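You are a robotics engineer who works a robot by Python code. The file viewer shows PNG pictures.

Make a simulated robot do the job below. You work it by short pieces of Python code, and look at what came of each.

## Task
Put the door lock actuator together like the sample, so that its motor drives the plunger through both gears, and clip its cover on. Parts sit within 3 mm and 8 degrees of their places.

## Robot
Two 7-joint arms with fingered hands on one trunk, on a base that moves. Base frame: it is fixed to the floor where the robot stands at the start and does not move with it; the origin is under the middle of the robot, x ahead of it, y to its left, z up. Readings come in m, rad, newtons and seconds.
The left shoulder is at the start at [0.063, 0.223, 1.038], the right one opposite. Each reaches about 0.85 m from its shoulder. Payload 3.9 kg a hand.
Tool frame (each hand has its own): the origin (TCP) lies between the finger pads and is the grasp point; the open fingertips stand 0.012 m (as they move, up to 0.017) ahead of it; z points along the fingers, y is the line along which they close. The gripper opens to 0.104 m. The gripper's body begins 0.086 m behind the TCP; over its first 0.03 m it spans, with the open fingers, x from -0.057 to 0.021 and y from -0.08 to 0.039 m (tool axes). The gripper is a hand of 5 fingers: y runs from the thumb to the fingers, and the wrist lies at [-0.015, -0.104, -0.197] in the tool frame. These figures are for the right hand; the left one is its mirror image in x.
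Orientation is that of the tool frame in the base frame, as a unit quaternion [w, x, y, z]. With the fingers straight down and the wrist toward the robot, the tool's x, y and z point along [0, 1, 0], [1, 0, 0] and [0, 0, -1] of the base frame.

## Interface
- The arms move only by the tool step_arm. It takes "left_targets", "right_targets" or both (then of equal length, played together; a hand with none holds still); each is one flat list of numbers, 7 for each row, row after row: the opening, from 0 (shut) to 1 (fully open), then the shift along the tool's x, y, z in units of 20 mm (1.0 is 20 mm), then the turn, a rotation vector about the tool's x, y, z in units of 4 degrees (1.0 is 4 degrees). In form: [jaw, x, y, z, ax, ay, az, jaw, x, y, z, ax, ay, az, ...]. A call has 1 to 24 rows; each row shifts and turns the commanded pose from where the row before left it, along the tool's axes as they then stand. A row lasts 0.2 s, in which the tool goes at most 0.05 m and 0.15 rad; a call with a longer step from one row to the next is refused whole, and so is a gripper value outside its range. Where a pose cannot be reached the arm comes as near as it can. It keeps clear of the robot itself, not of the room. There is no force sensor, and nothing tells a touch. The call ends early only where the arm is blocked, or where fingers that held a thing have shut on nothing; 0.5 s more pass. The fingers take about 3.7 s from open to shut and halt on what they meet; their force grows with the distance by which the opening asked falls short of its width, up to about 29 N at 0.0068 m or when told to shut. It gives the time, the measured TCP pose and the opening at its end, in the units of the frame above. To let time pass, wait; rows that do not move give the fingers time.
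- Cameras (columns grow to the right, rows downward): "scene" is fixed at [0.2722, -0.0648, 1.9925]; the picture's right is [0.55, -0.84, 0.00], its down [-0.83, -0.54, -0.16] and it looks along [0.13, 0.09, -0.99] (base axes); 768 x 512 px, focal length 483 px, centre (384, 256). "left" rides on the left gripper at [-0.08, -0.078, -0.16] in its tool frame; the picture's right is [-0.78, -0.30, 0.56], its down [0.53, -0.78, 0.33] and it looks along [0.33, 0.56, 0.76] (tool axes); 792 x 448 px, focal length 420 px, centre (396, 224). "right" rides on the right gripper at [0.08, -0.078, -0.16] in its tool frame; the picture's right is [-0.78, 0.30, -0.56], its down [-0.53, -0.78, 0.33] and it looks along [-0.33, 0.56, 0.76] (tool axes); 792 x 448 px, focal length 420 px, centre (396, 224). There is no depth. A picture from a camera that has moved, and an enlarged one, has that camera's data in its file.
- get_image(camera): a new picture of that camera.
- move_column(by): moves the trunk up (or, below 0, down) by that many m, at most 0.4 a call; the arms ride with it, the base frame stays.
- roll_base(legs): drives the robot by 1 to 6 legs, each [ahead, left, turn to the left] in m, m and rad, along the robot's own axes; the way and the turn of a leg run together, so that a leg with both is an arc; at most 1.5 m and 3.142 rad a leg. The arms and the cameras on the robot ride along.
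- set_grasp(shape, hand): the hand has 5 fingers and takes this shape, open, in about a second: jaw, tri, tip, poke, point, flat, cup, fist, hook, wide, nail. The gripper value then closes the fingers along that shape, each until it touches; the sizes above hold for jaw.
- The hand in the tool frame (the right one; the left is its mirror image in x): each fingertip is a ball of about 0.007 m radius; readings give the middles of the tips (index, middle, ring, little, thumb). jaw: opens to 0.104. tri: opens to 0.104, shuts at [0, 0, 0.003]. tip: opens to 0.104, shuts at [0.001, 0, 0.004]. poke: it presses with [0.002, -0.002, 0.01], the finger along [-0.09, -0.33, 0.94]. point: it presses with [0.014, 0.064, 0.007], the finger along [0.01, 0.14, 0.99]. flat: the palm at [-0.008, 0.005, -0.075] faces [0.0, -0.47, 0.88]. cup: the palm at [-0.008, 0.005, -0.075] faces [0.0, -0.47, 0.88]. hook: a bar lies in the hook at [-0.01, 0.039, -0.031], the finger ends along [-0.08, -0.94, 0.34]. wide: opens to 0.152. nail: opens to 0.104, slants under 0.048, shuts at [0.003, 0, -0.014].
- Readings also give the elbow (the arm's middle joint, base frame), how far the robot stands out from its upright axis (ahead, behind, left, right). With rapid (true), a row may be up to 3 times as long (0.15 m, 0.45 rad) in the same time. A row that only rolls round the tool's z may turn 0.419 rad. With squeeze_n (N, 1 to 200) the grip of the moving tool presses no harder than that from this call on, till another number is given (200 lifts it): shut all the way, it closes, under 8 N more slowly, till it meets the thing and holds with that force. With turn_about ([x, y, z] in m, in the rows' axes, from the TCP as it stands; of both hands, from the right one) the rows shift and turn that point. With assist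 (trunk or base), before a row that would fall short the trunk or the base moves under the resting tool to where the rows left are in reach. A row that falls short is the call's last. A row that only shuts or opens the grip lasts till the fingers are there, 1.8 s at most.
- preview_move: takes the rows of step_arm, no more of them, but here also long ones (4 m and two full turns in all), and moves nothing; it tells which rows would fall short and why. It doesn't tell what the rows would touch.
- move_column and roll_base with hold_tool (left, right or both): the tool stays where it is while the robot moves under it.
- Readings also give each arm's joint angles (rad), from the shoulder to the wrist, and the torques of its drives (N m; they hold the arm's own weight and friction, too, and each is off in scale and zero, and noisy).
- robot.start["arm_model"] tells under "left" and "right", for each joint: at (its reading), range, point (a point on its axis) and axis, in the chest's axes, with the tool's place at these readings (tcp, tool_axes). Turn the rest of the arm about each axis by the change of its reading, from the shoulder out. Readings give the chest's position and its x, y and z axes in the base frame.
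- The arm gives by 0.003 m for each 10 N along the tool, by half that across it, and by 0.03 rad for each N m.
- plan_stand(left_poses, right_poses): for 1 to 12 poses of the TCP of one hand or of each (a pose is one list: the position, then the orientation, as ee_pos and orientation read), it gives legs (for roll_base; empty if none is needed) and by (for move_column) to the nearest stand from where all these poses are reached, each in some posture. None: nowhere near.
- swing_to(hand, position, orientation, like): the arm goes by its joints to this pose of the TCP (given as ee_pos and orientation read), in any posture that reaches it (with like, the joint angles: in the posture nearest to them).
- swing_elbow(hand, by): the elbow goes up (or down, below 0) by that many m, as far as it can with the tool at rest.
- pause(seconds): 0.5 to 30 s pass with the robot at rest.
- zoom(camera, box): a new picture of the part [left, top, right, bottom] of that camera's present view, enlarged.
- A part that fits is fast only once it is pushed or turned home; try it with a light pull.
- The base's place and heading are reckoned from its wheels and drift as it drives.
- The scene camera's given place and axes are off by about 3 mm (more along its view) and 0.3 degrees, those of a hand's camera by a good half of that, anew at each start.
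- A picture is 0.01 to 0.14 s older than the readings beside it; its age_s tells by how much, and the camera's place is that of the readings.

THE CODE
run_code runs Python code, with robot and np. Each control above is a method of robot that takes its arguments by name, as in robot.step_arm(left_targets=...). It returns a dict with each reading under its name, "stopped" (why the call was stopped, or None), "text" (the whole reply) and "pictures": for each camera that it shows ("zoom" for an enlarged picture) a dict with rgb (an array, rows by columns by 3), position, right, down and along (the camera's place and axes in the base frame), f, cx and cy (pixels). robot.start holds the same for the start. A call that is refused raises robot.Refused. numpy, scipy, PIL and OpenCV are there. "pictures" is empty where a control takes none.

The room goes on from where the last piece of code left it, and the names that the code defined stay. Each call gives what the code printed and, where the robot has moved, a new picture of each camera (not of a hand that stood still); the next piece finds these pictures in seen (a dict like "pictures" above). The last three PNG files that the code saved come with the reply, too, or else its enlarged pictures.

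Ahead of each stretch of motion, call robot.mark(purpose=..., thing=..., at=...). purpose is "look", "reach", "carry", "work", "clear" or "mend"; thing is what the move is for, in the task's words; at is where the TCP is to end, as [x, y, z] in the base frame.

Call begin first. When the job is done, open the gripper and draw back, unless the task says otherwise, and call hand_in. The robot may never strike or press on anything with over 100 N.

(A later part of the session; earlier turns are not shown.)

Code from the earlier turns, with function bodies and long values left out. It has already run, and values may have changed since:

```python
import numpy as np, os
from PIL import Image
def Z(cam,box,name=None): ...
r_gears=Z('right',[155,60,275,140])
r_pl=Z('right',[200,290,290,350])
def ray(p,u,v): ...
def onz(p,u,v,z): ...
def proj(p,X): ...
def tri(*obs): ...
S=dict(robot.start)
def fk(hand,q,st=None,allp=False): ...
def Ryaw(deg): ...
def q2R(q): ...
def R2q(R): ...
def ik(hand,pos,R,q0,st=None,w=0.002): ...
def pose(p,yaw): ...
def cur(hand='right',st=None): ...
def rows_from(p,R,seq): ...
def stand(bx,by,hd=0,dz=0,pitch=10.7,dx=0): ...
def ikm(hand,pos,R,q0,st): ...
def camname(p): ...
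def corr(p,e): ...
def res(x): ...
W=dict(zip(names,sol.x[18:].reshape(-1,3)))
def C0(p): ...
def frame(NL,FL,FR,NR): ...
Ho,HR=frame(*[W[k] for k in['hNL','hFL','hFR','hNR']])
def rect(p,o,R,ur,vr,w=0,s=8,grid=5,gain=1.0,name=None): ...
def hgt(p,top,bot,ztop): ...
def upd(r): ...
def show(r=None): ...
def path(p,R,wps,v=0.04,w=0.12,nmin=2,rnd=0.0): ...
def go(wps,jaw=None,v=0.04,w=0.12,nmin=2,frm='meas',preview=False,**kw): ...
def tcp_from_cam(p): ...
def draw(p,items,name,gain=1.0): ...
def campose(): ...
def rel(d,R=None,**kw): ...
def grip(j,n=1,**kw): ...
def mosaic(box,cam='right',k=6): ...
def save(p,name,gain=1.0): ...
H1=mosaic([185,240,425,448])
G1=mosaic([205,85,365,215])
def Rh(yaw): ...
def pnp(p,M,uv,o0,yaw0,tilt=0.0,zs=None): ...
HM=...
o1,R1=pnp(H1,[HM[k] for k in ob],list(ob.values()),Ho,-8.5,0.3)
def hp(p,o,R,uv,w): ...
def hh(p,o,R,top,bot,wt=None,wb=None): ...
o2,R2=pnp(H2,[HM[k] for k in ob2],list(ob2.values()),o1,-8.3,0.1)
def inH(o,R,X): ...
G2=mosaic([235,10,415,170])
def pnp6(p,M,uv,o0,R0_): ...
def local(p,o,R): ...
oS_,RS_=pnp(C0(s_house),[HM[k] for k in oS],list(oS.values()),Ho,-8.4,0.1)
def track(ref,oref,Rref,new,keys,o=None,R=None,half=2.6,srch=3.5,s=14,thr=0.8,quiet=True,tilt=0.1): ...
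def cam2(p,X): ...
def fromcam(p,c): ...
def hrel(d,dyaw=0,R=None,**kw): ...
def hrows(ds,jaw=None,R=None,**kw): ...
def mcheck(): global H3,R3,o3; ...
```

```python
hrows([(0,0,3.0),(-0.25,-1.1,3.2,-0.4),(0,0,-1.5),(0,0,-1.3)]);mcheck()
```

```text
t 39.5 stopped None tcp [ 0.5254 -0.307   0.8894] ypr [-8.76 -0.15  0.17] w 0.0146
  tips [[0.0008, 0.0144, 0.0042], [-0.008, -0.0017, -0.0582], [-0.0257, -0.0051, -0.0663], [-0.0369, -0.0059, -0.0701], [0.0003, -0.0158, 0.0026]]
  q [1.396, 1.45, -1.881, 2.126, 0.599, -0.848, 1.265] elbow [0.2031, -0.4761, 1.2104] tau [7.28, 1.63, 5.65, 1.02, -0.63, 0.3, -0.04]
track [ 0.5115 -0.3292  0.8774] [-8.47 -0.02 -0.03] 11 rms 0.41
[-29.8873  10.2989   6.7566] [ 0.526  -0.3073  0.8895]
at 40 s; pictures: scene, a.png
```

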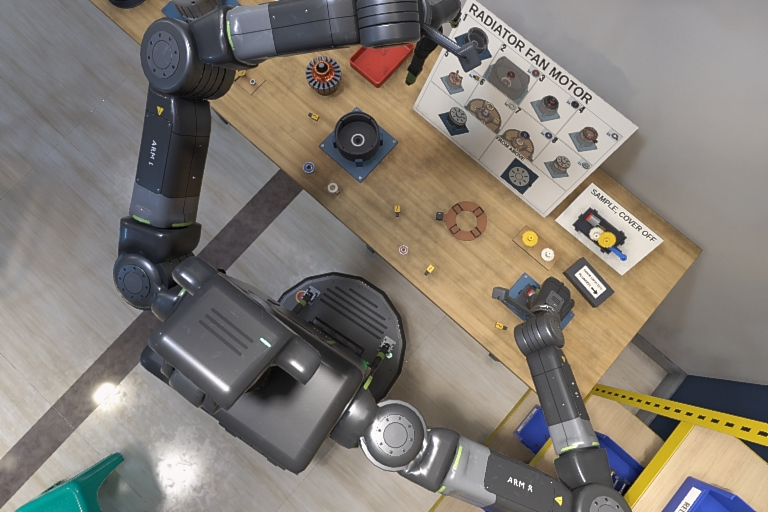

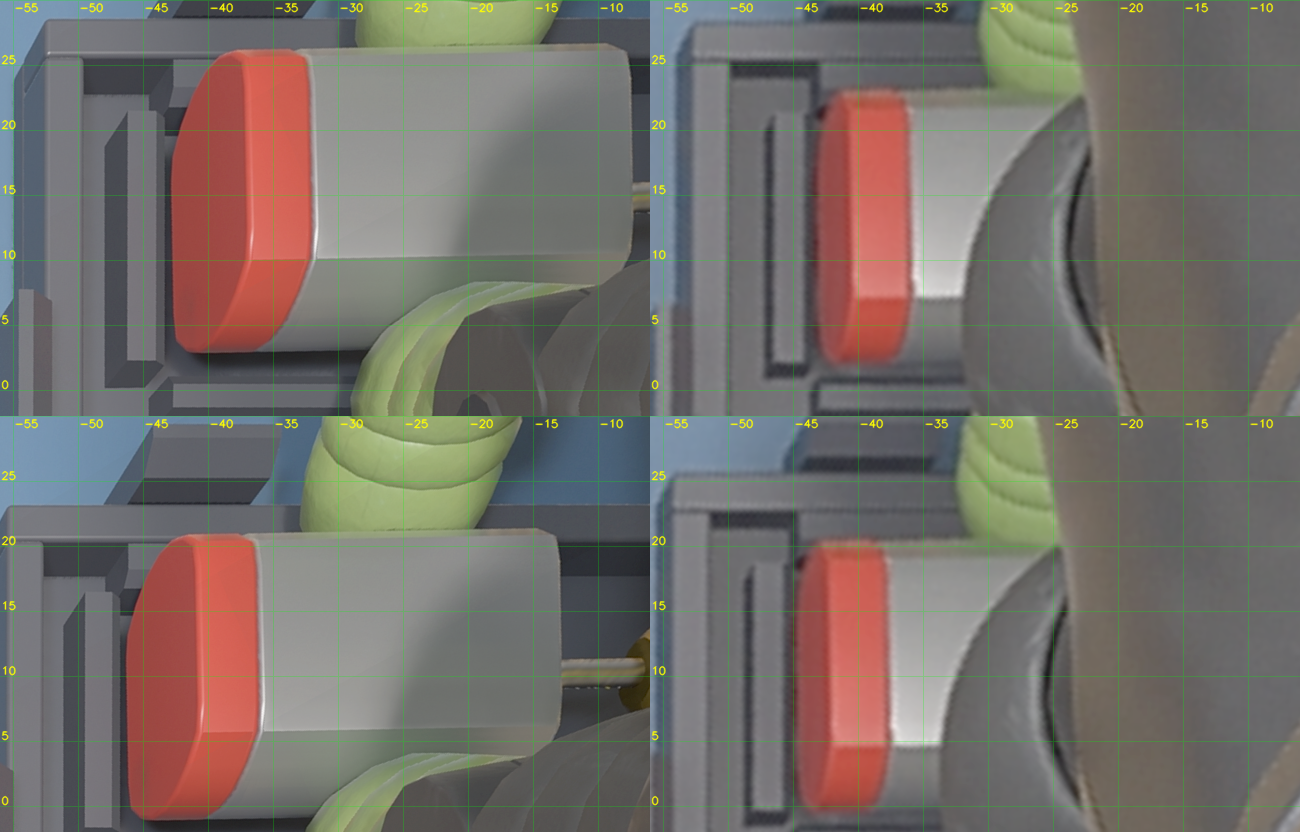

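```python
hrows([(-0.65,0.0,0.3,-1.1)]);mcheck()
```

```text
t 40.0 stopped None tcp [ 0.5253 -0.3074  0.8896] ypr [-9.66  0.01  0.16] w 0.0144
  tips [[0.0008, 0.0144, 0.0042], [-0.008, -0.0017, -0.0582], [-0.0257, -0.0051, -0.0663], [-0.0369, -0.0059, -0.0701], [0.0003, -0.0158, 0.0026]]
  q [1.395, 1.447, -1.88, 2.131, 0.593, -0.864, 1.285] elbow [0.204, -0.4761, 1.2125] tau [7.31, 1.55, 6.11, 1.47, -0.68, 0.22, -0.06]
track [ 0.5119 -0.3294  0.8771] [-8.69  0.01 -0.02] 10 rms 0.41
[-30.4031   9.8143   7.5168] [ 0.526  -0.307   0.8899]
at 40 s; pictures: scene, a.png
```

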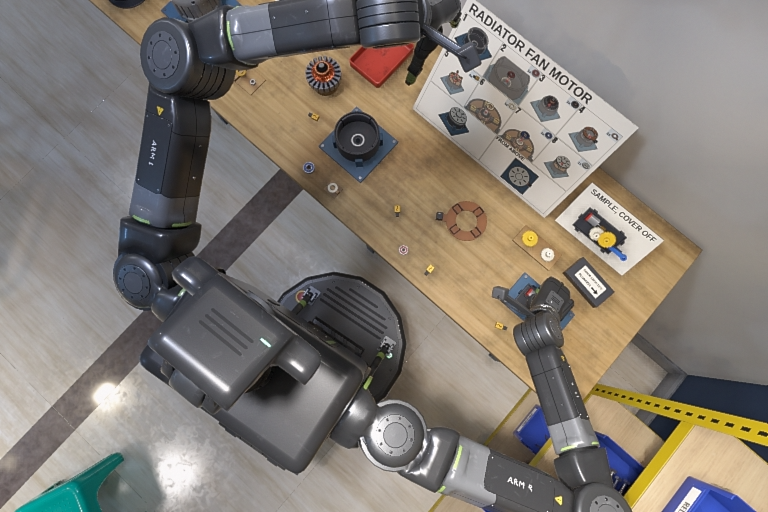

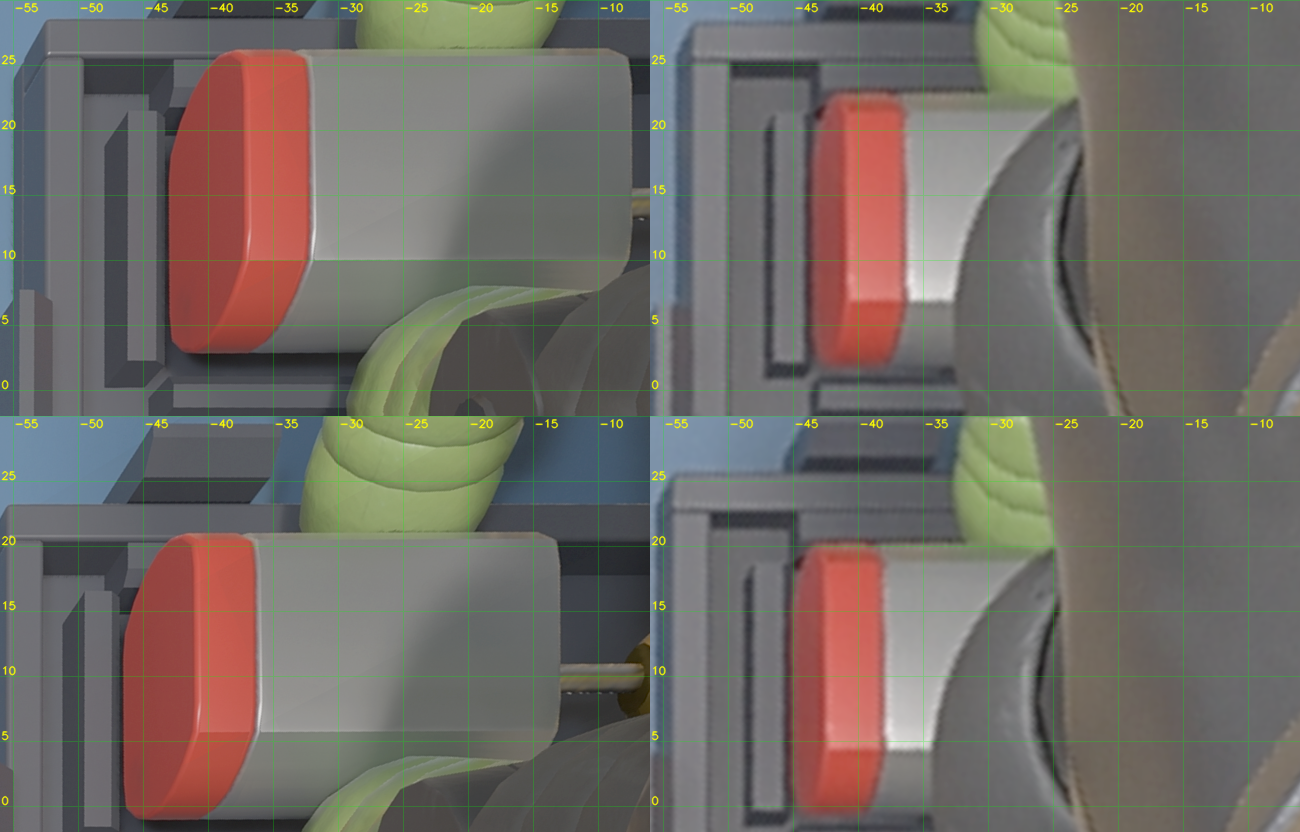

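```python
hrows([(-0.25,0.25,-1.0),(0,0,-0.8)]);mcheck()
save(Z('right',[310,250,442,340]),'b.png',1.5)
```

```text
t 40.6 stopped None tcp [ 0.5257 -0.3052  0.8893] ypr [-9.66 -0.07  0.09] w 0.0144
  tips [[0.0008, 0.0144, 0.0042], [-0.008, -0.0017, -0.0582], [-0.0257, -0.0051, -0.0663], [-0.0369, -0.0059, -0.0701], [0.0003, -0.0158, 0.0026]]
  q [1.391, 1.442, -1.878, 2.129, 0.588, -0.864, 1.292] elbow [0.2049, -0.4763, 1.2124] tau [6.38, 2.23, 4.99, 1.41, -0.49, 0.26, -0.04]
track [ 0.5111 -0.3298  0.8769] [-8.44  0.   -0.02] 10 rms 0.63
[-31.6366  10.6426   6.7775] [ 0.526  -0.3062  0.889 ]
at 41 s; pictures: scene, a.png, b.png
```

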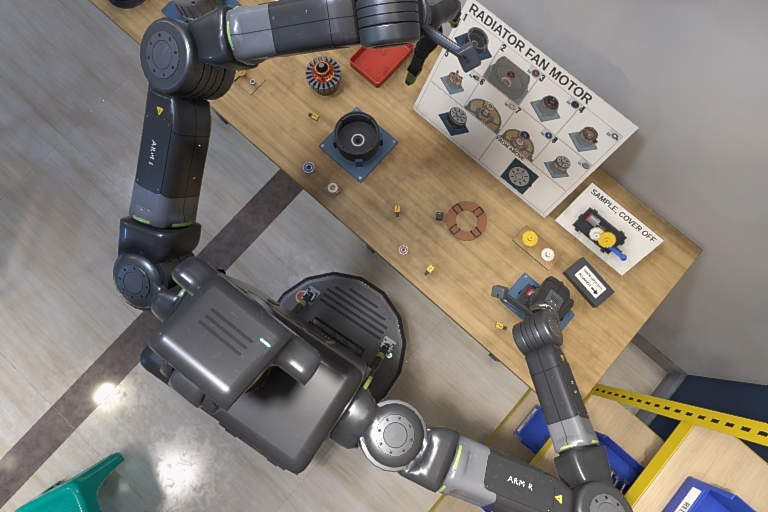

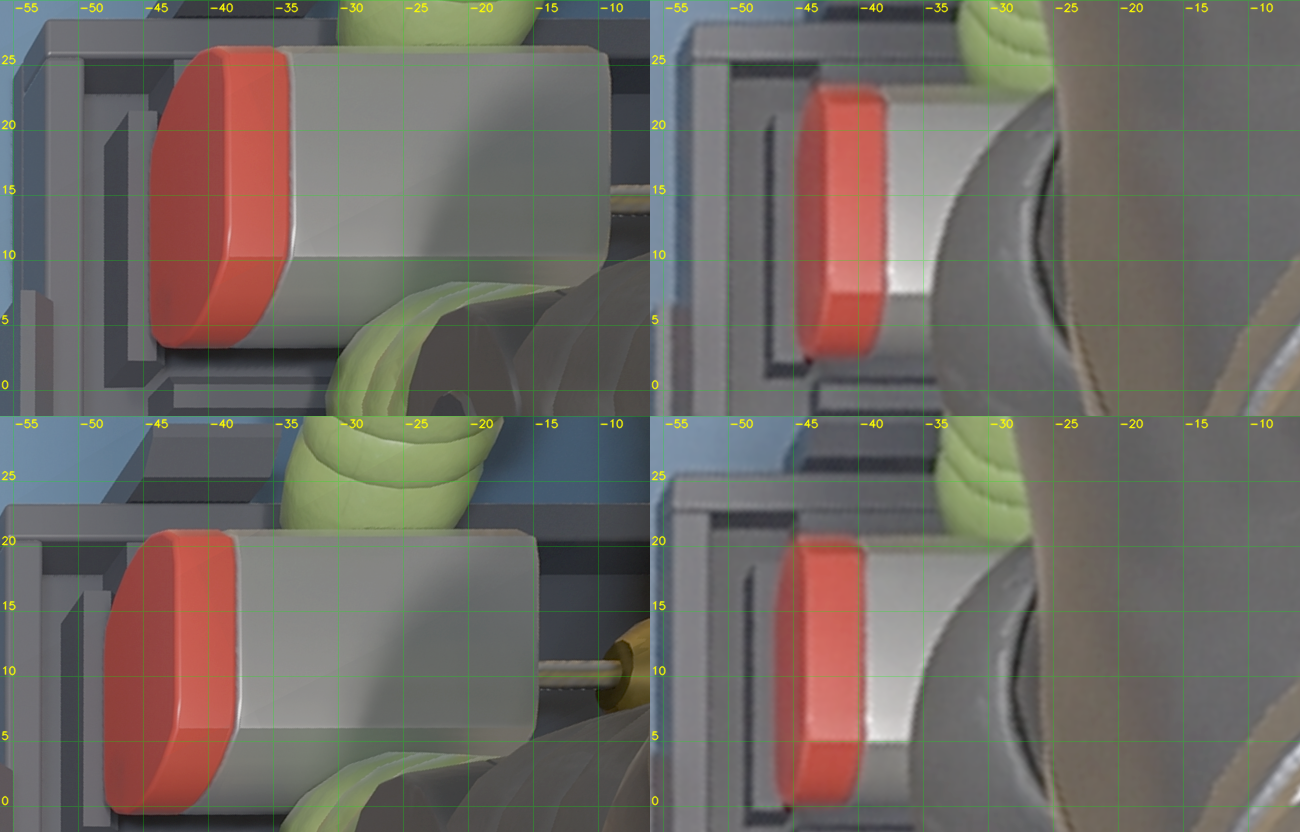

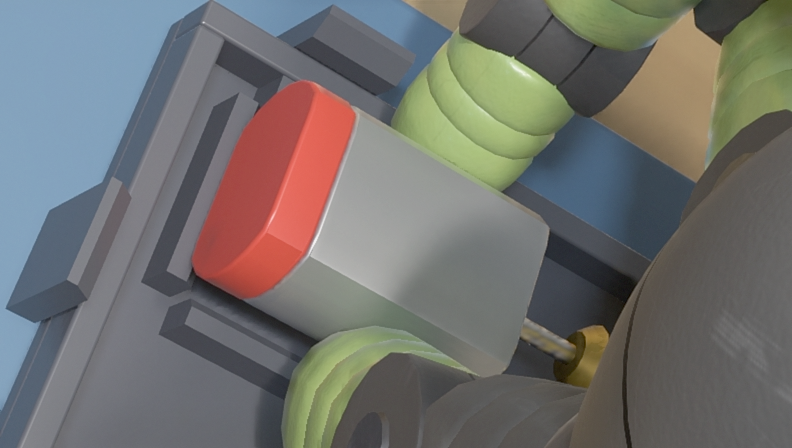

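```python
hrows([(0.3,0.0,1.9),(0.6,0.2,-0.2)]);mcheck()
for i in range(2):
    upd(robot.pause(seconds=0.6));show();mcheck()
```

```text
t 41.5 stopped None tcp [ 0.526 -0.308  0.89 ] ypr [-9.66  0.01  0.16] w 0.0143
  tips [[0.0008, 0.0144, 0.0042], [-0.008, -0.0017, -0.0582], [-0.0257, -0.0051, -0.0663], [-0.0369, -0.0059, -0.0701], [0.0003, -0.0158, 0.0026]]
  q [1.391, 1.445, -1.878, 2.128, 0.593, -0.862, 1.286] elbow [0.2038, -0.4768, 1.2121] tau [7.34, 1.5, 5.61, 0.91, -0.6, 0.21, -0.05]
track [ 0.5123 -0.329   0.8783] [-8.48  0.   -0.02] 10 rms 0.42
[-30.1674  10.6063   6.8805] [ 0.5271 -0.3068  0.8906]
t 42.1 stopped None tcp [ 0.526  -0.3079  0.8901] ypr [-9.66 -0.07  0.09] w 0.0145
  tips [[0.0006, 0.0133, 0.004], [-0.0084, -0.0025, -0.059], [-0.0257, -0.0051, -0.0663], [-0.0369, -0.0059, -0.0701], [0.001, -0.014, 0.0031]]
  q [1.391, 1.445, -1.876, 2.128, 0.593, -0.862, 1.286] elbow [0.2038, -0.4768, 1.2121] tau [7.36, 2.41, 5.54, 0.91, -0.57, 0.16, -0.06]
track [ 0.5123 -0.3289  0.8783] [-8.48  0.   -0.02] 11 rms 0.41
[-30.3064  10.5958   7.0943] [ 0.527  -0.3067  0.8908]
t 42.7 stopped None tcp [ 0.526  -0.3079  0.8901] ypr [-9.66 -0.07  0.09] w 0.0145
  tips [[0.0006, 0.0133, 0.004], [-0.0084, -0.0025, -0.059], [-0.0257, -0.0051, -0.0663], [-0.0369, -0.0059, -0.0701], [0.001, -0.014, 0.0031]]
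  q [1.391, 1.445, -1.876, 2.128, 0.593, -0.862, 1.286] elbow [0.2038, -0.4768, 1.2121] tau [7.32, 2.21, 5.38, 0.84, -0.58, 0.13, -0.09]
track [ 0.5124 -0.3289  0.8782] [-8.47  0.   -0.02] 11 rms 0.42
[-30.268   10.6108   7.0966] [ 0.5271 -0.3067  0.8907]
at 43 s; pictures: scene, a.png
```

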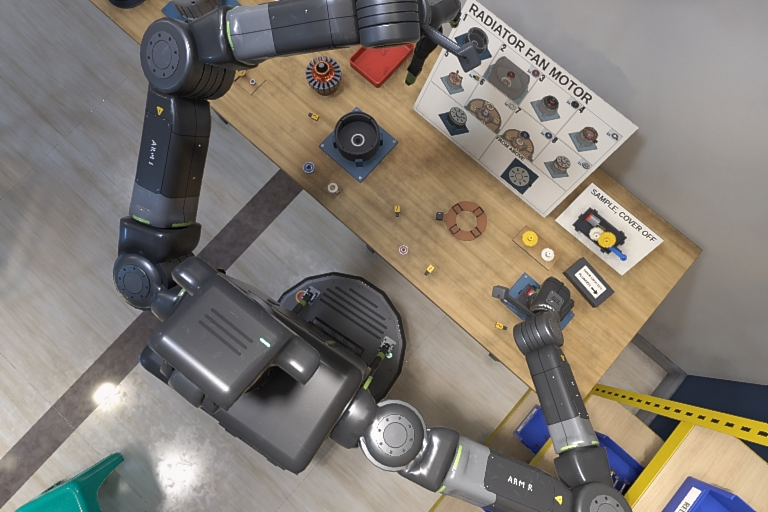

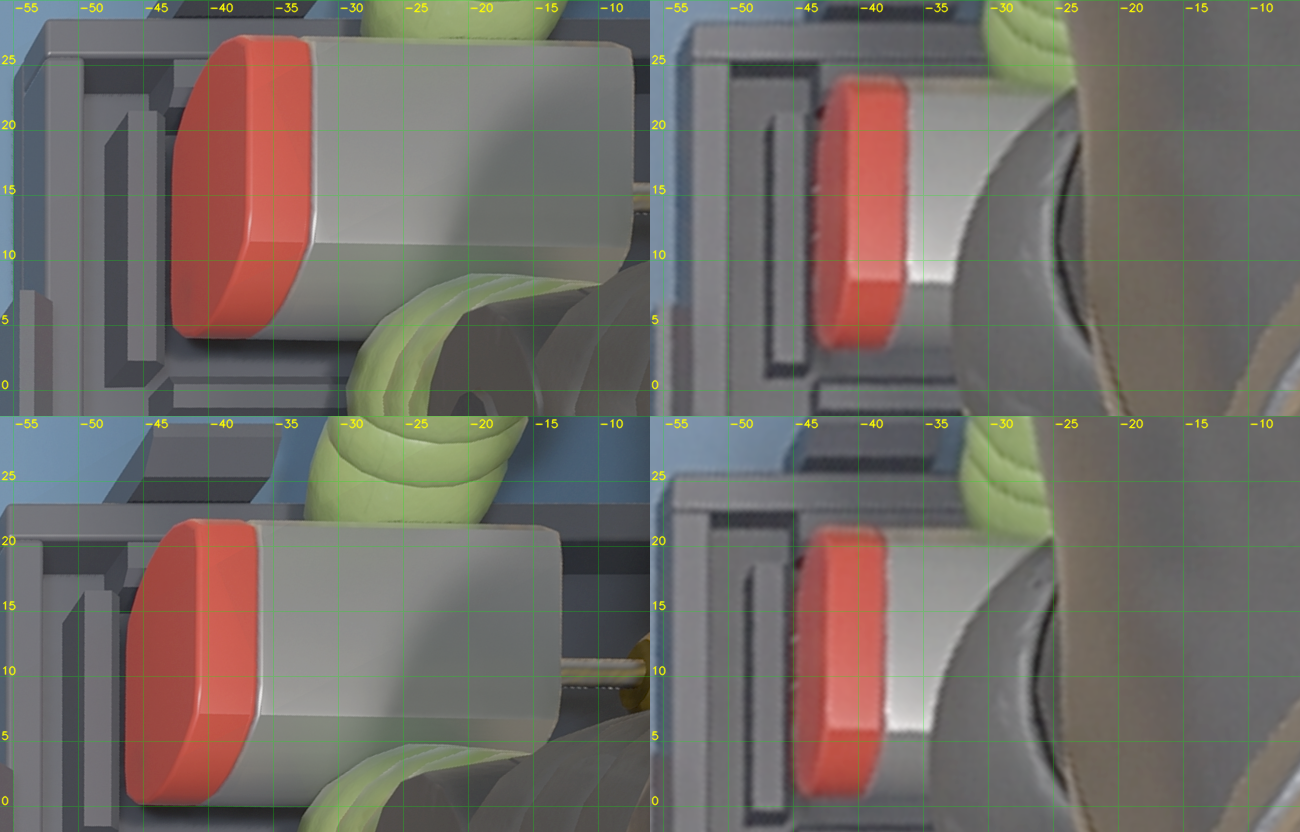

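```python
hrows([(-0.3,-0.1,-0.2),(0,0,0),(0,0,0)]);mcheck()
```

```text
t 43.4 stopped None tcp [ 0.5257 -0.3076  0.8902] ypr [-9.82 -0.07  0.09] w 0.0145
  tips [[0.0006, 0.0147, 0.0041], [-0.0084, -0.0025, -0.059], [-0.0257, -0.0051, -0.0663], [-0.0369, -0.0059, -0.0701], [0.001, -0.014, 0.0031]]
  q [1.391, 1.445, -1.876, 2.131, 0.592, -0.866, 1.29] elbow [0.2038, -0.4768, 1.2121] tau [6.95, 1.18, 5.43, 1.61, -0.47, 0.22, -0.06]
track [ 0.5123 -0.329   0.8783] [-8.48  0.   -0.02] 10 rms 0.48
[-30.553   10.2554   7.1583] [ 0.5268 -0.3064  0.8908]
at 43 s; pictures: scene, a.png
```

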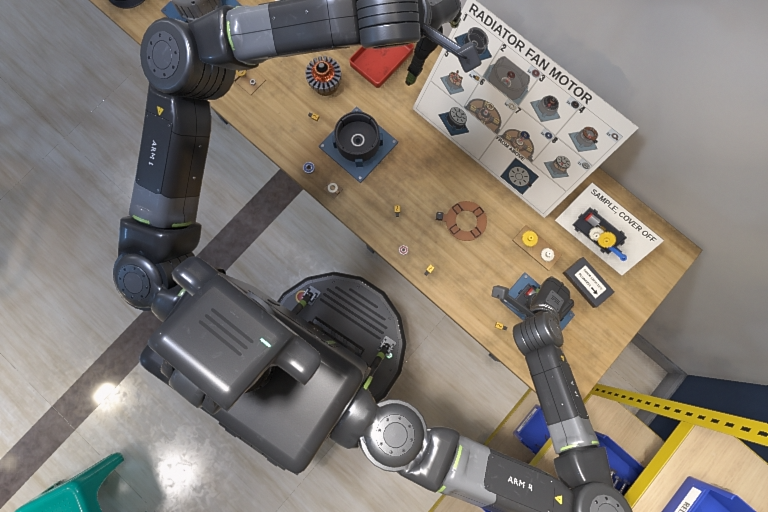

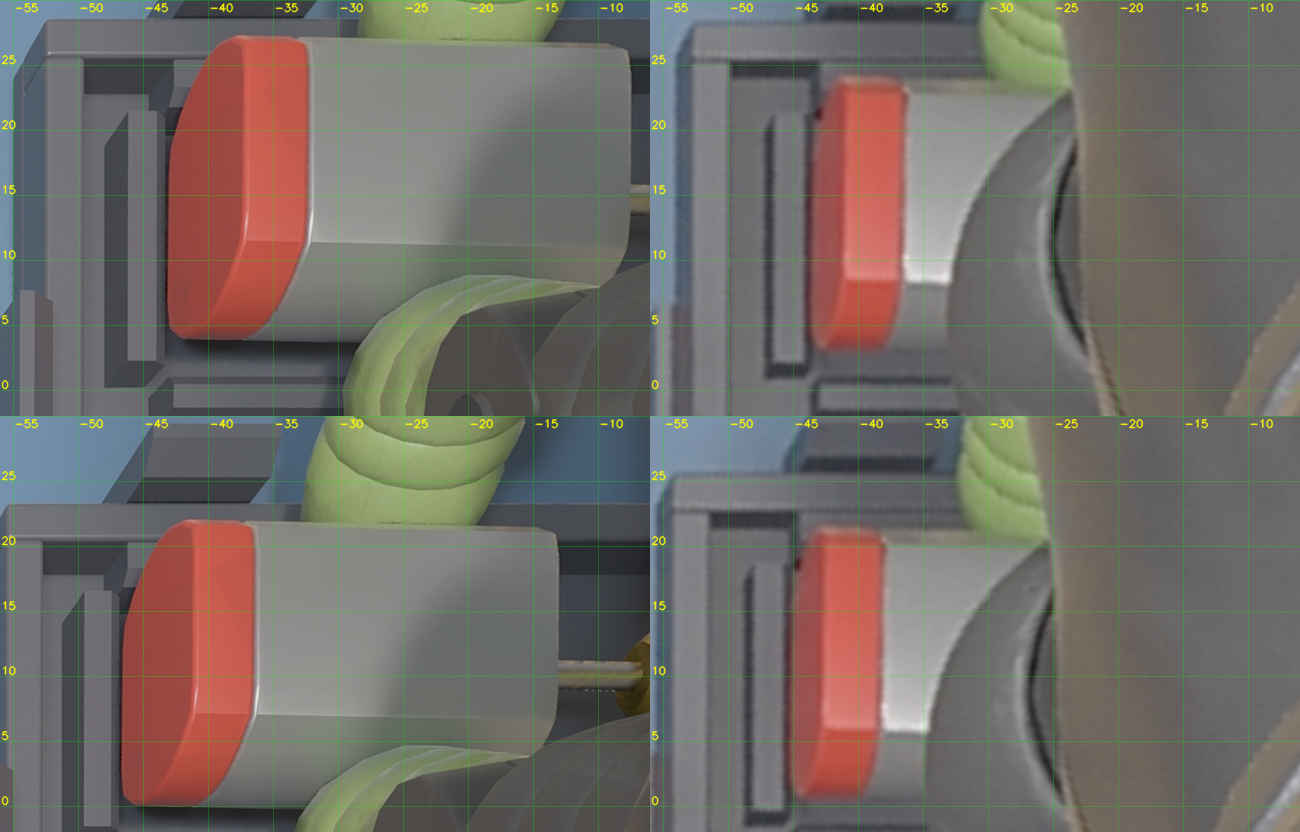

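```python
grip(0.23);mcheck()
save(Z('right',[300,250,432,340]),'b.png',1.5)
```

```text
t 45.0 stopped None tcp [ 0.5259 -0.3075  0.8899] ypr [-9.66  0.09  0.07] w 0.025
  tips [[0.0005, 0.0194, 0.0041], [-0.0077, -0.005, -0.0485], [-0.0245, -0.0059, -0.0577], [-0.0368, -0.0076, -0.0632], [-0.0008, -0.0196, 0.0022]]
  q [1.391, 1.443, -1.876, 2.129, 0.592, -0.864, 1.288] elbow [0.2043, -0.4767, 1.2128] tau [7.83, 2.0, 5.86, 1.19, -0.62, 0.22, -0.05]
track [ 0.5123 -0.3289  0.8783] [-8.48 -0.   -0.02] 10 rms 0.47
[-30.6371  10.4918   6.8022] [ 0.527  -0.3063  0.8904]
at 45 s; pictures: scene, right, a.png, b.png
```

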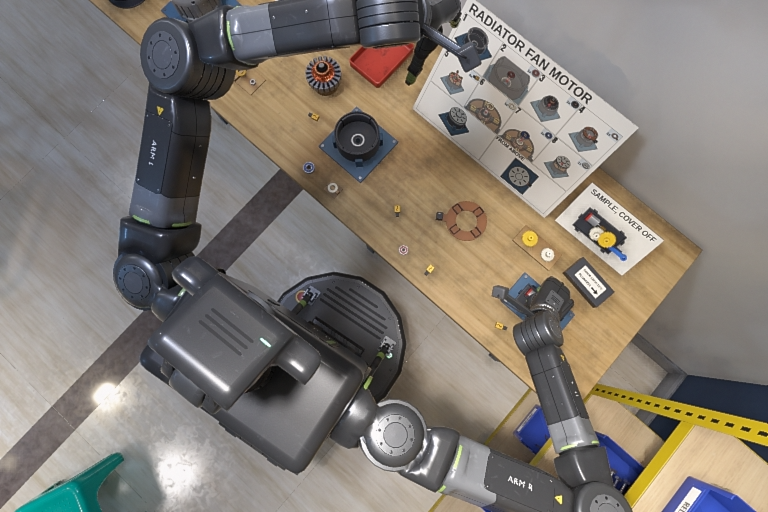

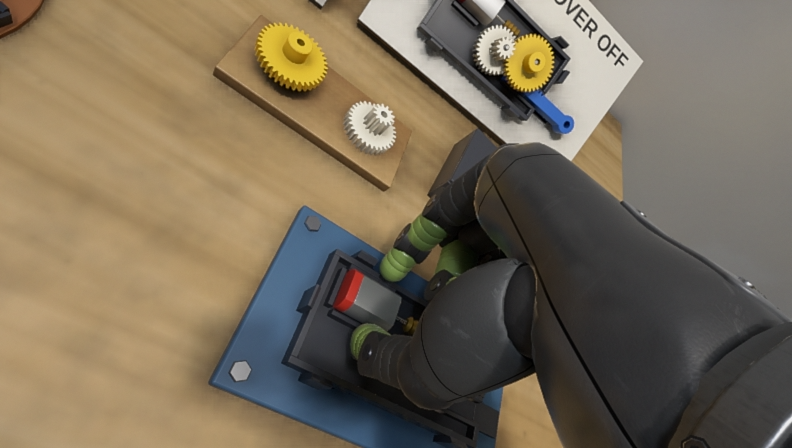

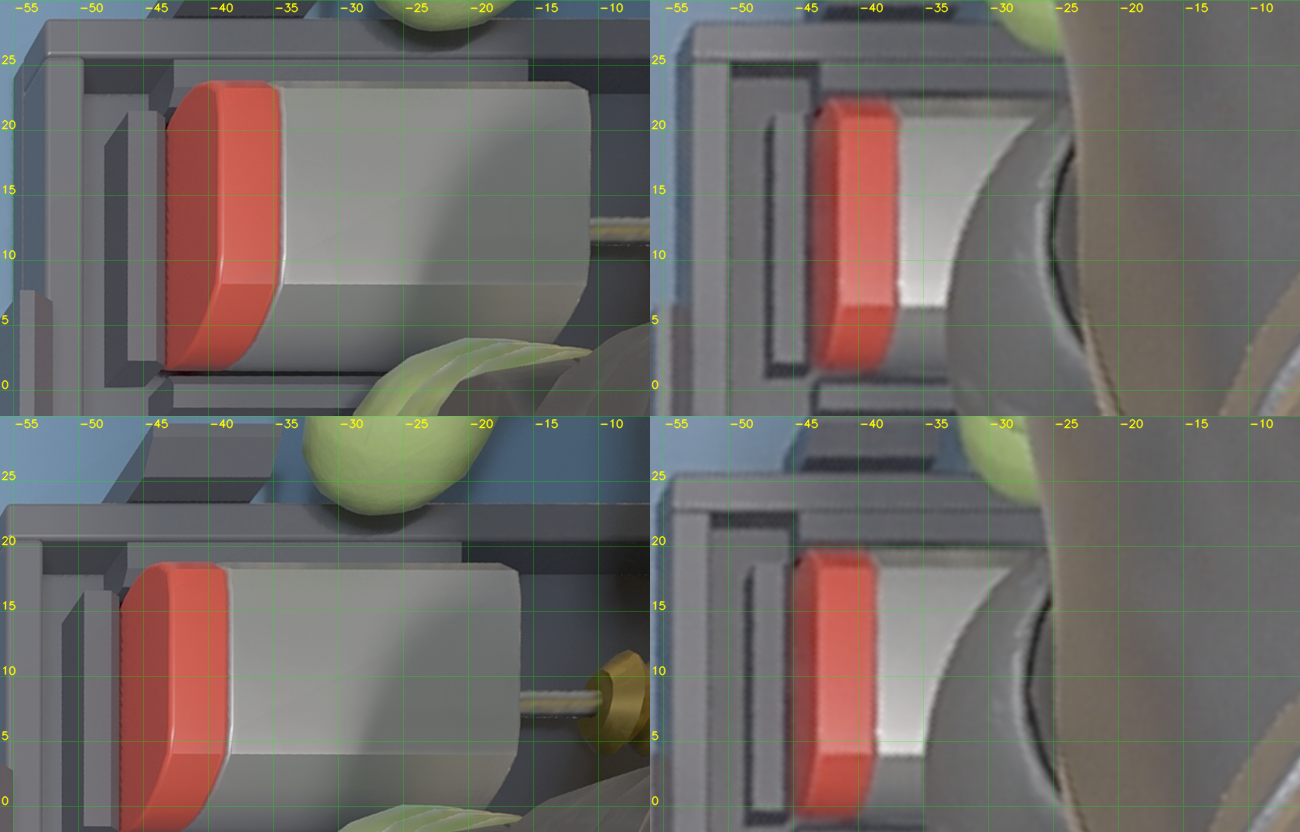

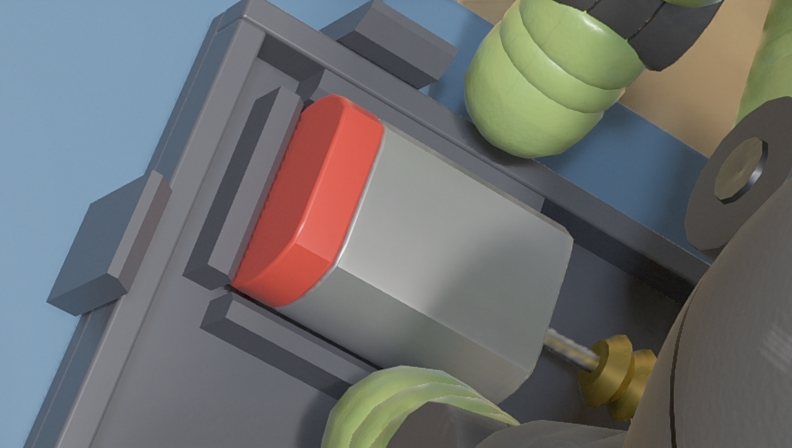

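```python
oH=np.array([0.512,-0.329,0.8778]);RH=Rh(-8.46)
print('plate',hh(H1,o1,R1,(430,55),(421,62),wt=-8.6))
off=oH-Ho
for k in('pleye','yel','wht','covFL','covNL','covFR','covNR','covNLb','brdNL'):print(k,W[k]+off)
L1,L2=local(G1,o1,R1),local(G2,o2,R2)
Lr=local(C0(r_gears),Ho,HR)
for n,o in {'yel':[(L1,332.5,196),(L2,387,201),(Lr,291,105)],'wht':[(L1,746.5,510),(L2,881,639),(Lr,501.5,301.5)],'brdFR':[(L1,921,557),(L2,1052,743),(Lr,638,371)]}.items():
    X,e=tri(*o);print(n,(X*1000).round(2),e,oH+RH@X, tri(*o[:2]))
gp=W['pleye']+off+Rh(-1.4)@np.array([0.018,0,0]);print(gp)
p,R=cur()
wps=[(p+[0,0,0.03],Ryaw(-4)),([0.48,-0.35,0.945],Ryaw(90)),([gp[0],gp[1],0.93],Ryaw(172)),([gp[0],gp[1],0.905],Ryaw(178.6))]
pa=path(p,R,wps,0.03,0.148);print(len(pa))
q=np.array(S['right_joint angles'])
for a,b in pa:
    q,e,m=ikm('right',a,b,q,S);P=np.array(fk('right',q,allp=True)[2])
    cl=(P[:,1]-(-0.632-0.145*(P[:,0]-0.445)))
    print(a.round(3),q.round(2),round(e,4),cl[3:].round(3))
print(robot.preview_move(right_targets=rows_from(p,R,[(0.2,a,b) for a,b in wps+[([gp[0],gp[1],0.872],Ryaw(178.6))]]))['text'])
```

```text
plate (array([-75.6,  40.2,  -8.6]), array([-11.5]))
pleye [ 0.4211 -0.3919  0.8695]
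yel [ 0.6376 -0.2279  0.8931]
wht [ 0.6298 -0.2833  0.8886]
covFL [ 0.6679 -0.3538  0.886 ]
covNL [ 0.615  -0.3375  0.886 ]
covFR [ 0.6364 -0.4538  0.886 ]
covNR [ 0.5833 -0.4372  0.886 ]
covNLb [ 0.6151 -0.337   0.8628]
brdNL [ 0.6172 -0.1981  0.8684]
yel [-117.9   108.82   16.27] [0.15, 0.29, 0.23] [ 0.637  -0.2284  0.8941] (array([-0.1179,  0.1103,  0.0146]), [0.03, 0.03])
wht [-62.21 109.16  11.52] [0.16, 0.27, 0.19] [ 0.6291 -0.2835  0.8893] (array([-0.0618,  0.1107,  0.0097]), [0.02, 0.02])
brdFR [-35.59 133.41  -7.82] [0.33, 0.22, 0.13] [ 0.6492 -0.3134  0.87  ] (array([-0.0348,  0.1358, -0.0103]), [0.01, 0.01])
[ 0.4207 -0.4099  0.8695]
25
[ 0.526 -0.308  0.903] [ 1.42  1.47 -1.86  2.13  0.67 -0.84  1.18] 0.0 [0.119 0.173 0.319 0.32 ]
[ 0.525 -0.308  0.92 ] [ 1.46  1.51 -1.84  2.13  0.78 -0.8   1.  ] 0.0 [0.115 0.167 0.308 0.312]
[ 0.521 -0.312  0.923] [ 1.46  1.55 -1.84  2.1   0.93 -0.71  0.74] 0.0 [0.112 0.158 0.29  0.298]
[ 0.517 -0.316  0.925] [ 1.47  1.57 -1.83  2.07  1.12 -0.64  0.44] 0.0 [0.11  0.151 0.272 0.285]
[ 0.513 -0.319  0.927] [ 1.48  1.59 -1.82  2.02  1.35 -0.61  0.11] 0.0 [0.109 0.144 0.255 0.273]
[ 0.509 -0.323  0.929] [ 1.49  1.6  -1.82  1.97  1.58 -0.62 -0.23] 0.0 [0.109 0.139 0.24  0.261]
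[ 0.505 -0.327  0.931] [ 1.5   1.59 -1.81  1.92  1.78 -0.67 -0.53] 0.0 [0.109 0.134 0.226 0.251]
[ 0.501 -0.33   0.933] [ 1.5   1.58 -1.81  1.87  1.94 -0.75 -0.78] 0.0 [0.11  0.131 0.214 0.242]
[ 0.497 -0.334  0.936] [ 1.51  1.57 -1.8   1.81  2.05 -0.84 -0.99] 0.0 [0.111 0.128 0.204 0.234]
[ 0.493 -0.338  0.938] [ 1.51  1.54 -1.8   1.75  2.13 -0.94 -1.17] 0.0 [0.112 0.126 0.196 0.228]
[ 0.489 -0.341  0.94 ] [ 1.51  1.52 -1.79  1.7   2.18 -1.04 -1.32] 0.0 [0.114 0.126 0.19  0.223]
[ 0.485 -0.345  0.942] [ 1.52  1.49 -1.78  1.65  2.21 -1.14 -1.46] 0.0 [0.117 0.126 0.187 0.22 ]
[ 0.481 -0.349  0.944] [ 1.52  1.46 -1.78  1.61  2.23 -1.25 -1.58] 0.0 [0.12  0.127 0.185 0.218]
[ 0.476 -0.354  0.944] [ 1.52  1.43 -1.78  1.56  2.23 -1.34 -1.7 ] 0.0 [0.123 0.129 0.184 0.216]
[ 0.47  -0.36   0.943] [ 1.52  1.4  -1.78  1.53  2.22 -1.43 -1.82] 0.0 [0.126 0.131 0.183 0.214]
[ 0.464 -0.366  0.941] [ 1.52  1.38 -1.78  1.5   2.2  -1.51 -1.94] 0.0 [0.129 0.134 0.185 0.214]
[ 0.458 -0.372  0.94 ] [ 1.52  1.36 -1.78  1.48  2.17 -1.58 -2.05] 0.0 [0.132 0.137 0.188 0.215]
[ 0.453 -0.378  0.938] [ 1.52  1.34 -1.79  1.47  2.13 -1.65 -2.16] 0.0 [0.134 0.14  0.193 0.216]
[ 0.447 -0.384  0.937] [ 1.52  1.33 -1.8   1.47  2.08 -1.7  -2.27] 0.0 [0.136 0.143 0.199 0.219]
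[ 0.441 -0.39   0.935] [ 1.52  1.32 -1.8   1.48  2.03 -1.75 -2.38] 0.0 [0.137 0.146 0.206 0.222]
[ 0.435 -0.395  0.934] [ 1.62  1.3  -1.94  1.5   2.   -1.77 -2.5 ] 0.0 [0.139 0.15  0.214 0.225]
[ 0.429 -0.401  0.932] [ 1.73  1.29 -2.08  1.53  1.96 -1.77 -2.61] 0.0 [0.14  0.154 0.222 0.229]
[ 0.423 -0.407  0.931] [ 1.82  1.28 -2.2   1.57  1.91 -1.76 -2.72] 0.0 [0.141 0.157 0.231 0.233]
[ 0.421 -0.41   0.918] [ 1.75  1.28 -2.14  1.59  1.84 -1.76 -2.8 ] 0.0 [0.142 0.161 0.24  0.238]
[ 0.421 -0.41   0.905] [ 1.63  1.28 -2.04  1.59  1.78 -1.77 -2.83] 0.0 [0.143 0.163 0.246 0.242]
every row is in reach
right fingertips at the last pose, as now bent (base frame): [[0.401, -0.409, 0.868], [0.425, -0.401, 0.921], [0.427, -0.384, 0.929], [0.429, -0.372, 0.935], [0.44, -0.41, 0.869]]
at 45 s; pictures: scene
```

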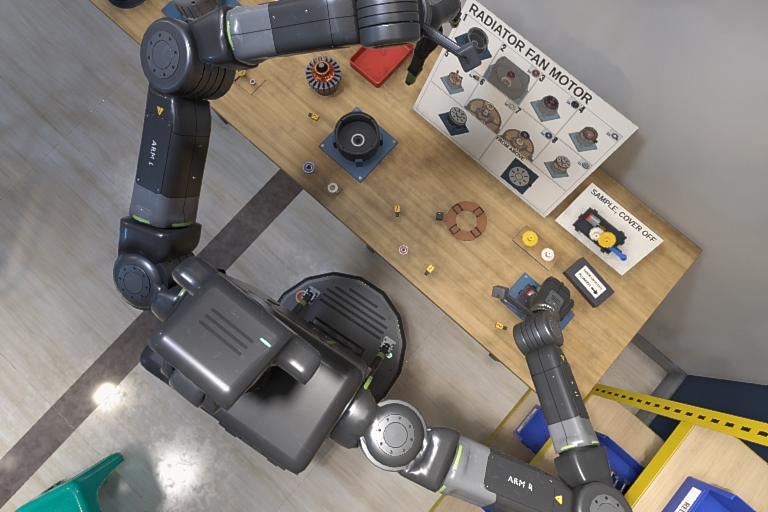

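```python
p,R=cur()
robot.mark(purpose='clear',thing='motor',at=[float(p[0]),float(p[1]),float(p[2]+0.032)])
r=upd(robot.step_arm(right_targets=rows_from(p,R,[(0.23,p+[0,0,0.012],R),(0.23,p+[-0.002,-0.002,0.032],Ryaw(-2))])))
robot.mark(purpose='reach',thing='plunger',at=[float(gp[0]),float(gp[1]),0.874])
r=go([([0.48,-0.35,0.942],Ryaw(85)),([gp[0]+0.008,gp[1]+0.008,0.922],Ryaw(160)),([gp[0],gp[1],0.902],Ryaw(178.6))],jaw=0.21,v=0.03,w=0.146)
P1=mosaic([225,205,465,430]);save(P1,'a.png',1.2)
```

```text
rows 24 err mm [ 0.1  0.5 -0.2] deg [0.25 0.4  0.1 ]
t 51.2 stopped None tcp [ 0.4208 -0.4094  0.9018] ypr [178.7   -0.41  -0.24] w 0.0214
  tips [[0.0001, 0.0176, 0.0043], [-0.0082, -0.0033, -0.0484], [-0.0252, -0.0074, -0.0551], [-0.0364, -0.0077, -0.0624], [-0.0002, -0.0184, 0.0027]]
  q [1.508, 1.292, -1.887, 1.597, 1.747, -1.803, -2.826] elbow [0.256, -0.4631, 1.2146] tau [9.08, 1.43, 5.51, -0.13, 0.07, -0.7, -0.02]
at 51 s; pictures: scene, right, a.png
```

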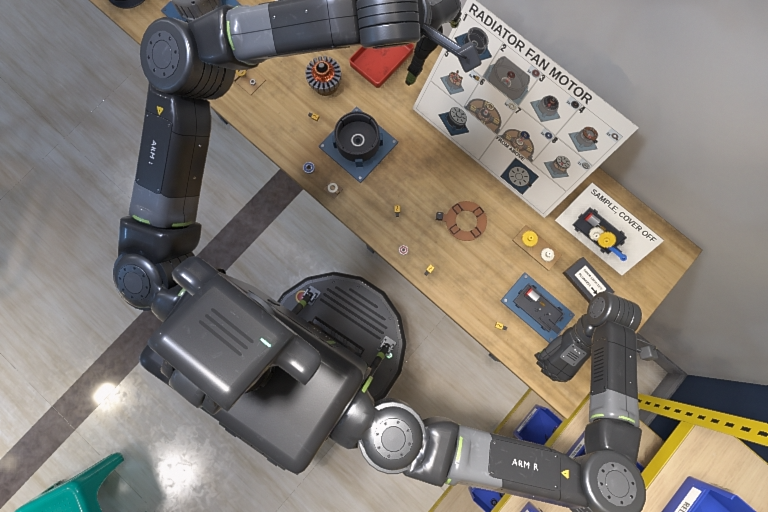

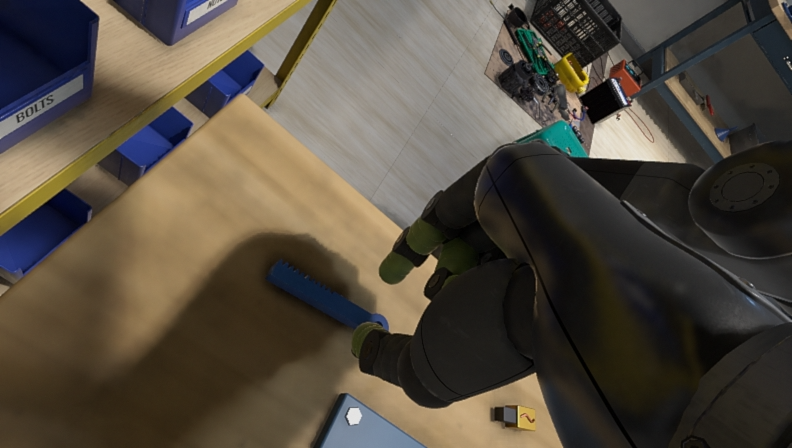

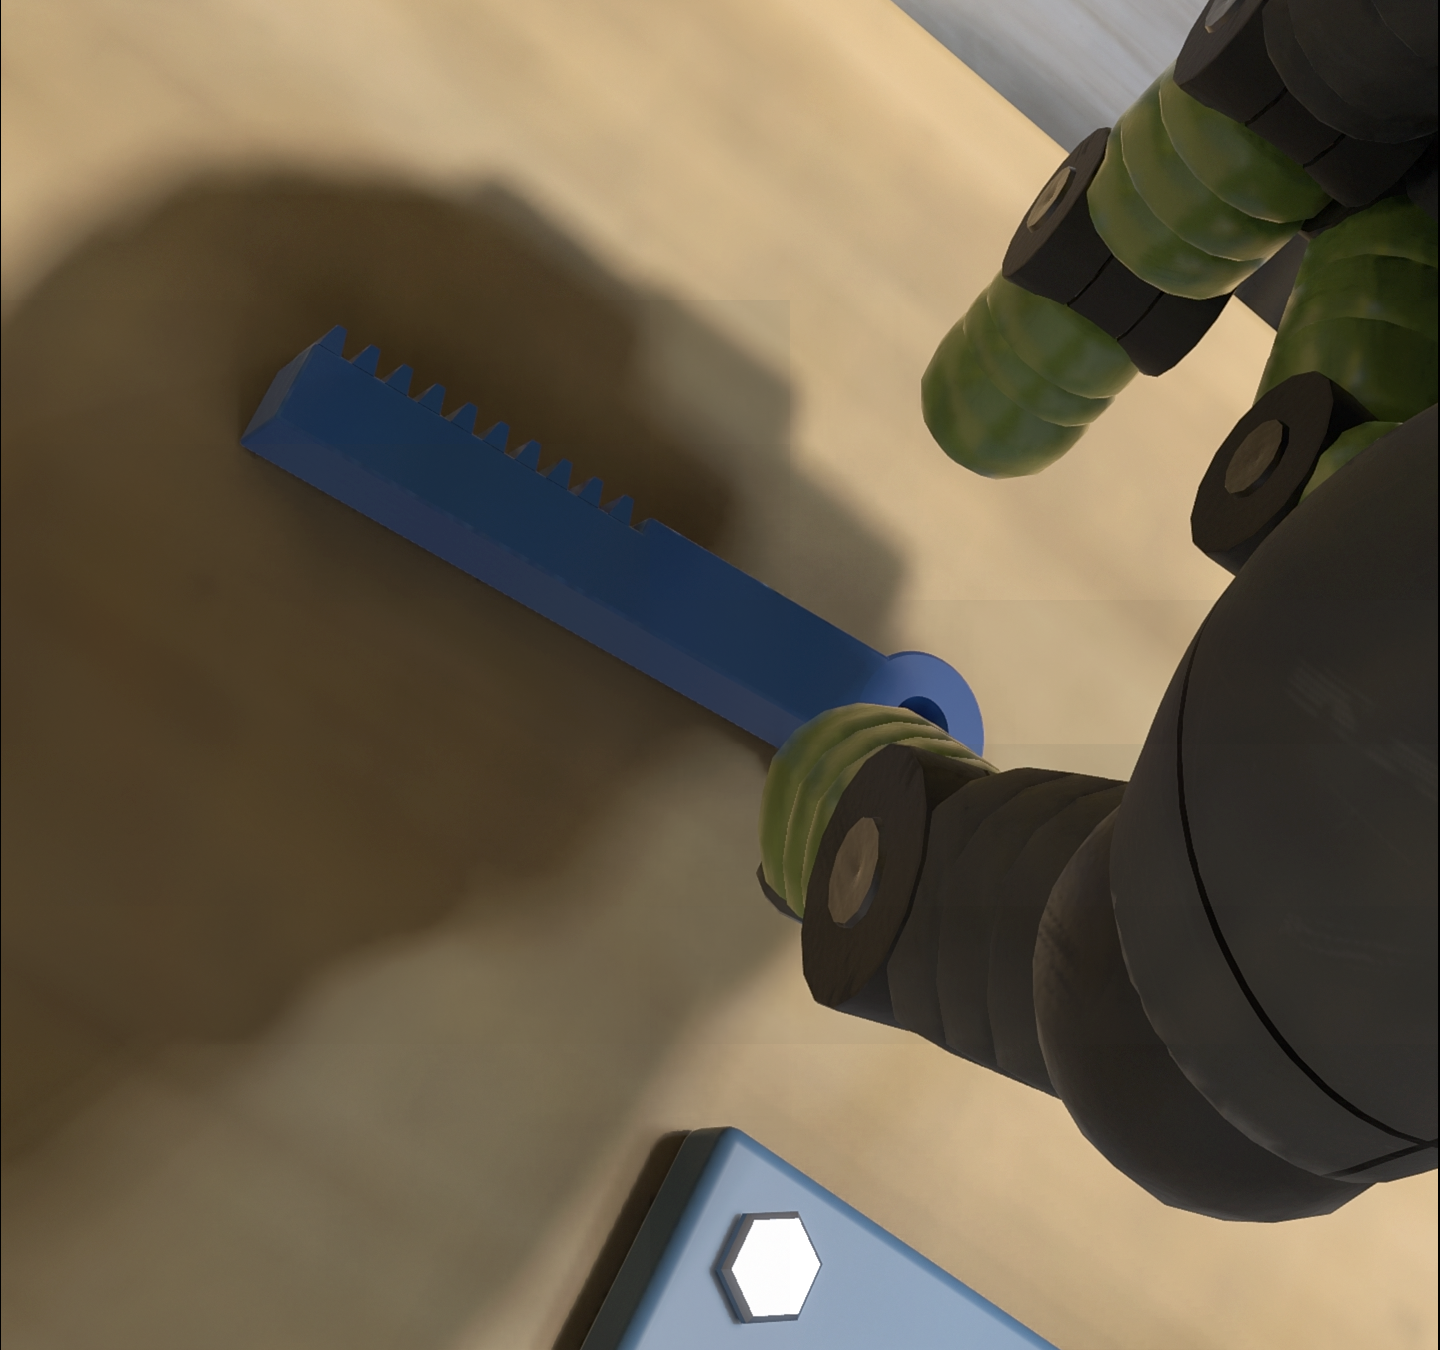

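```python
pc,Rc=tcp_from_cam(P1);print(pc)
HM['bNR']=(66.8,-36.9,-6.6)
print('bolt',onz(P1,776,1266,oH[2]-0.0066),oH+RH@np.array(HM['bNR'])/1000)
for z in(0.868,0.8695,0.871,0.8725):
    a=onz(P1,341,327,z);b=onz(P1,630,496,z);e=onz(P1,921,722,z);print(z,np.linalg.norm(a-b)/9*1000,e,np.linalg.norm(e-onz(P1,300,365,z)))
print(hgt(P1,(283,411),(240,440),0.870),hgt(P1,(733,1129),(690,1133),oH[2]-0.0086))
eye=onz(P1,921,722,0.870)
Image.fromarray(np.vstack([rect(P1,eye,Rh(178.6),(-72,12),(-12,12),0,s=15,gain=1.8),rect(C0(r_pl),W['pleye'],Rh(178.6),(-72,12),(-12,12),0,s=15)])).save('a.png')
sH=Z('scene',[485,270,590,340]);rect(C0(sH),oS_,RS_,(-62,75),(-36,36),8.7,s=8,gain=1.4,name='b.png');
```

```text
[ 0.4209 -0.4094  0.9017]
bolt [ 0.4654 -0.3919  0.8712] [ 0.4657 -0.3896  0.8712]
0.868 3.166505258054428 [ 0.4192 -0.3928  0.868 ] 0.06331740325509522
0.8695 3.1418311911085417 [ 0.4198 -0.3936  0.8695] 0.06282402089206852
0.871 3.1171571241626674 [ 0.4205 -0.3943  0.871 ] 0.06233063852904182
0.8725 3.0924830572167816 [ 0.4211 -0.3951  0.8725] 0.06183725616601506
(np.float64(10.1), array([1. , 1.4])) (np.float64(7.4), array([-0.1, -1.1]))
at 51 s; pictures: a.png, b.png
```

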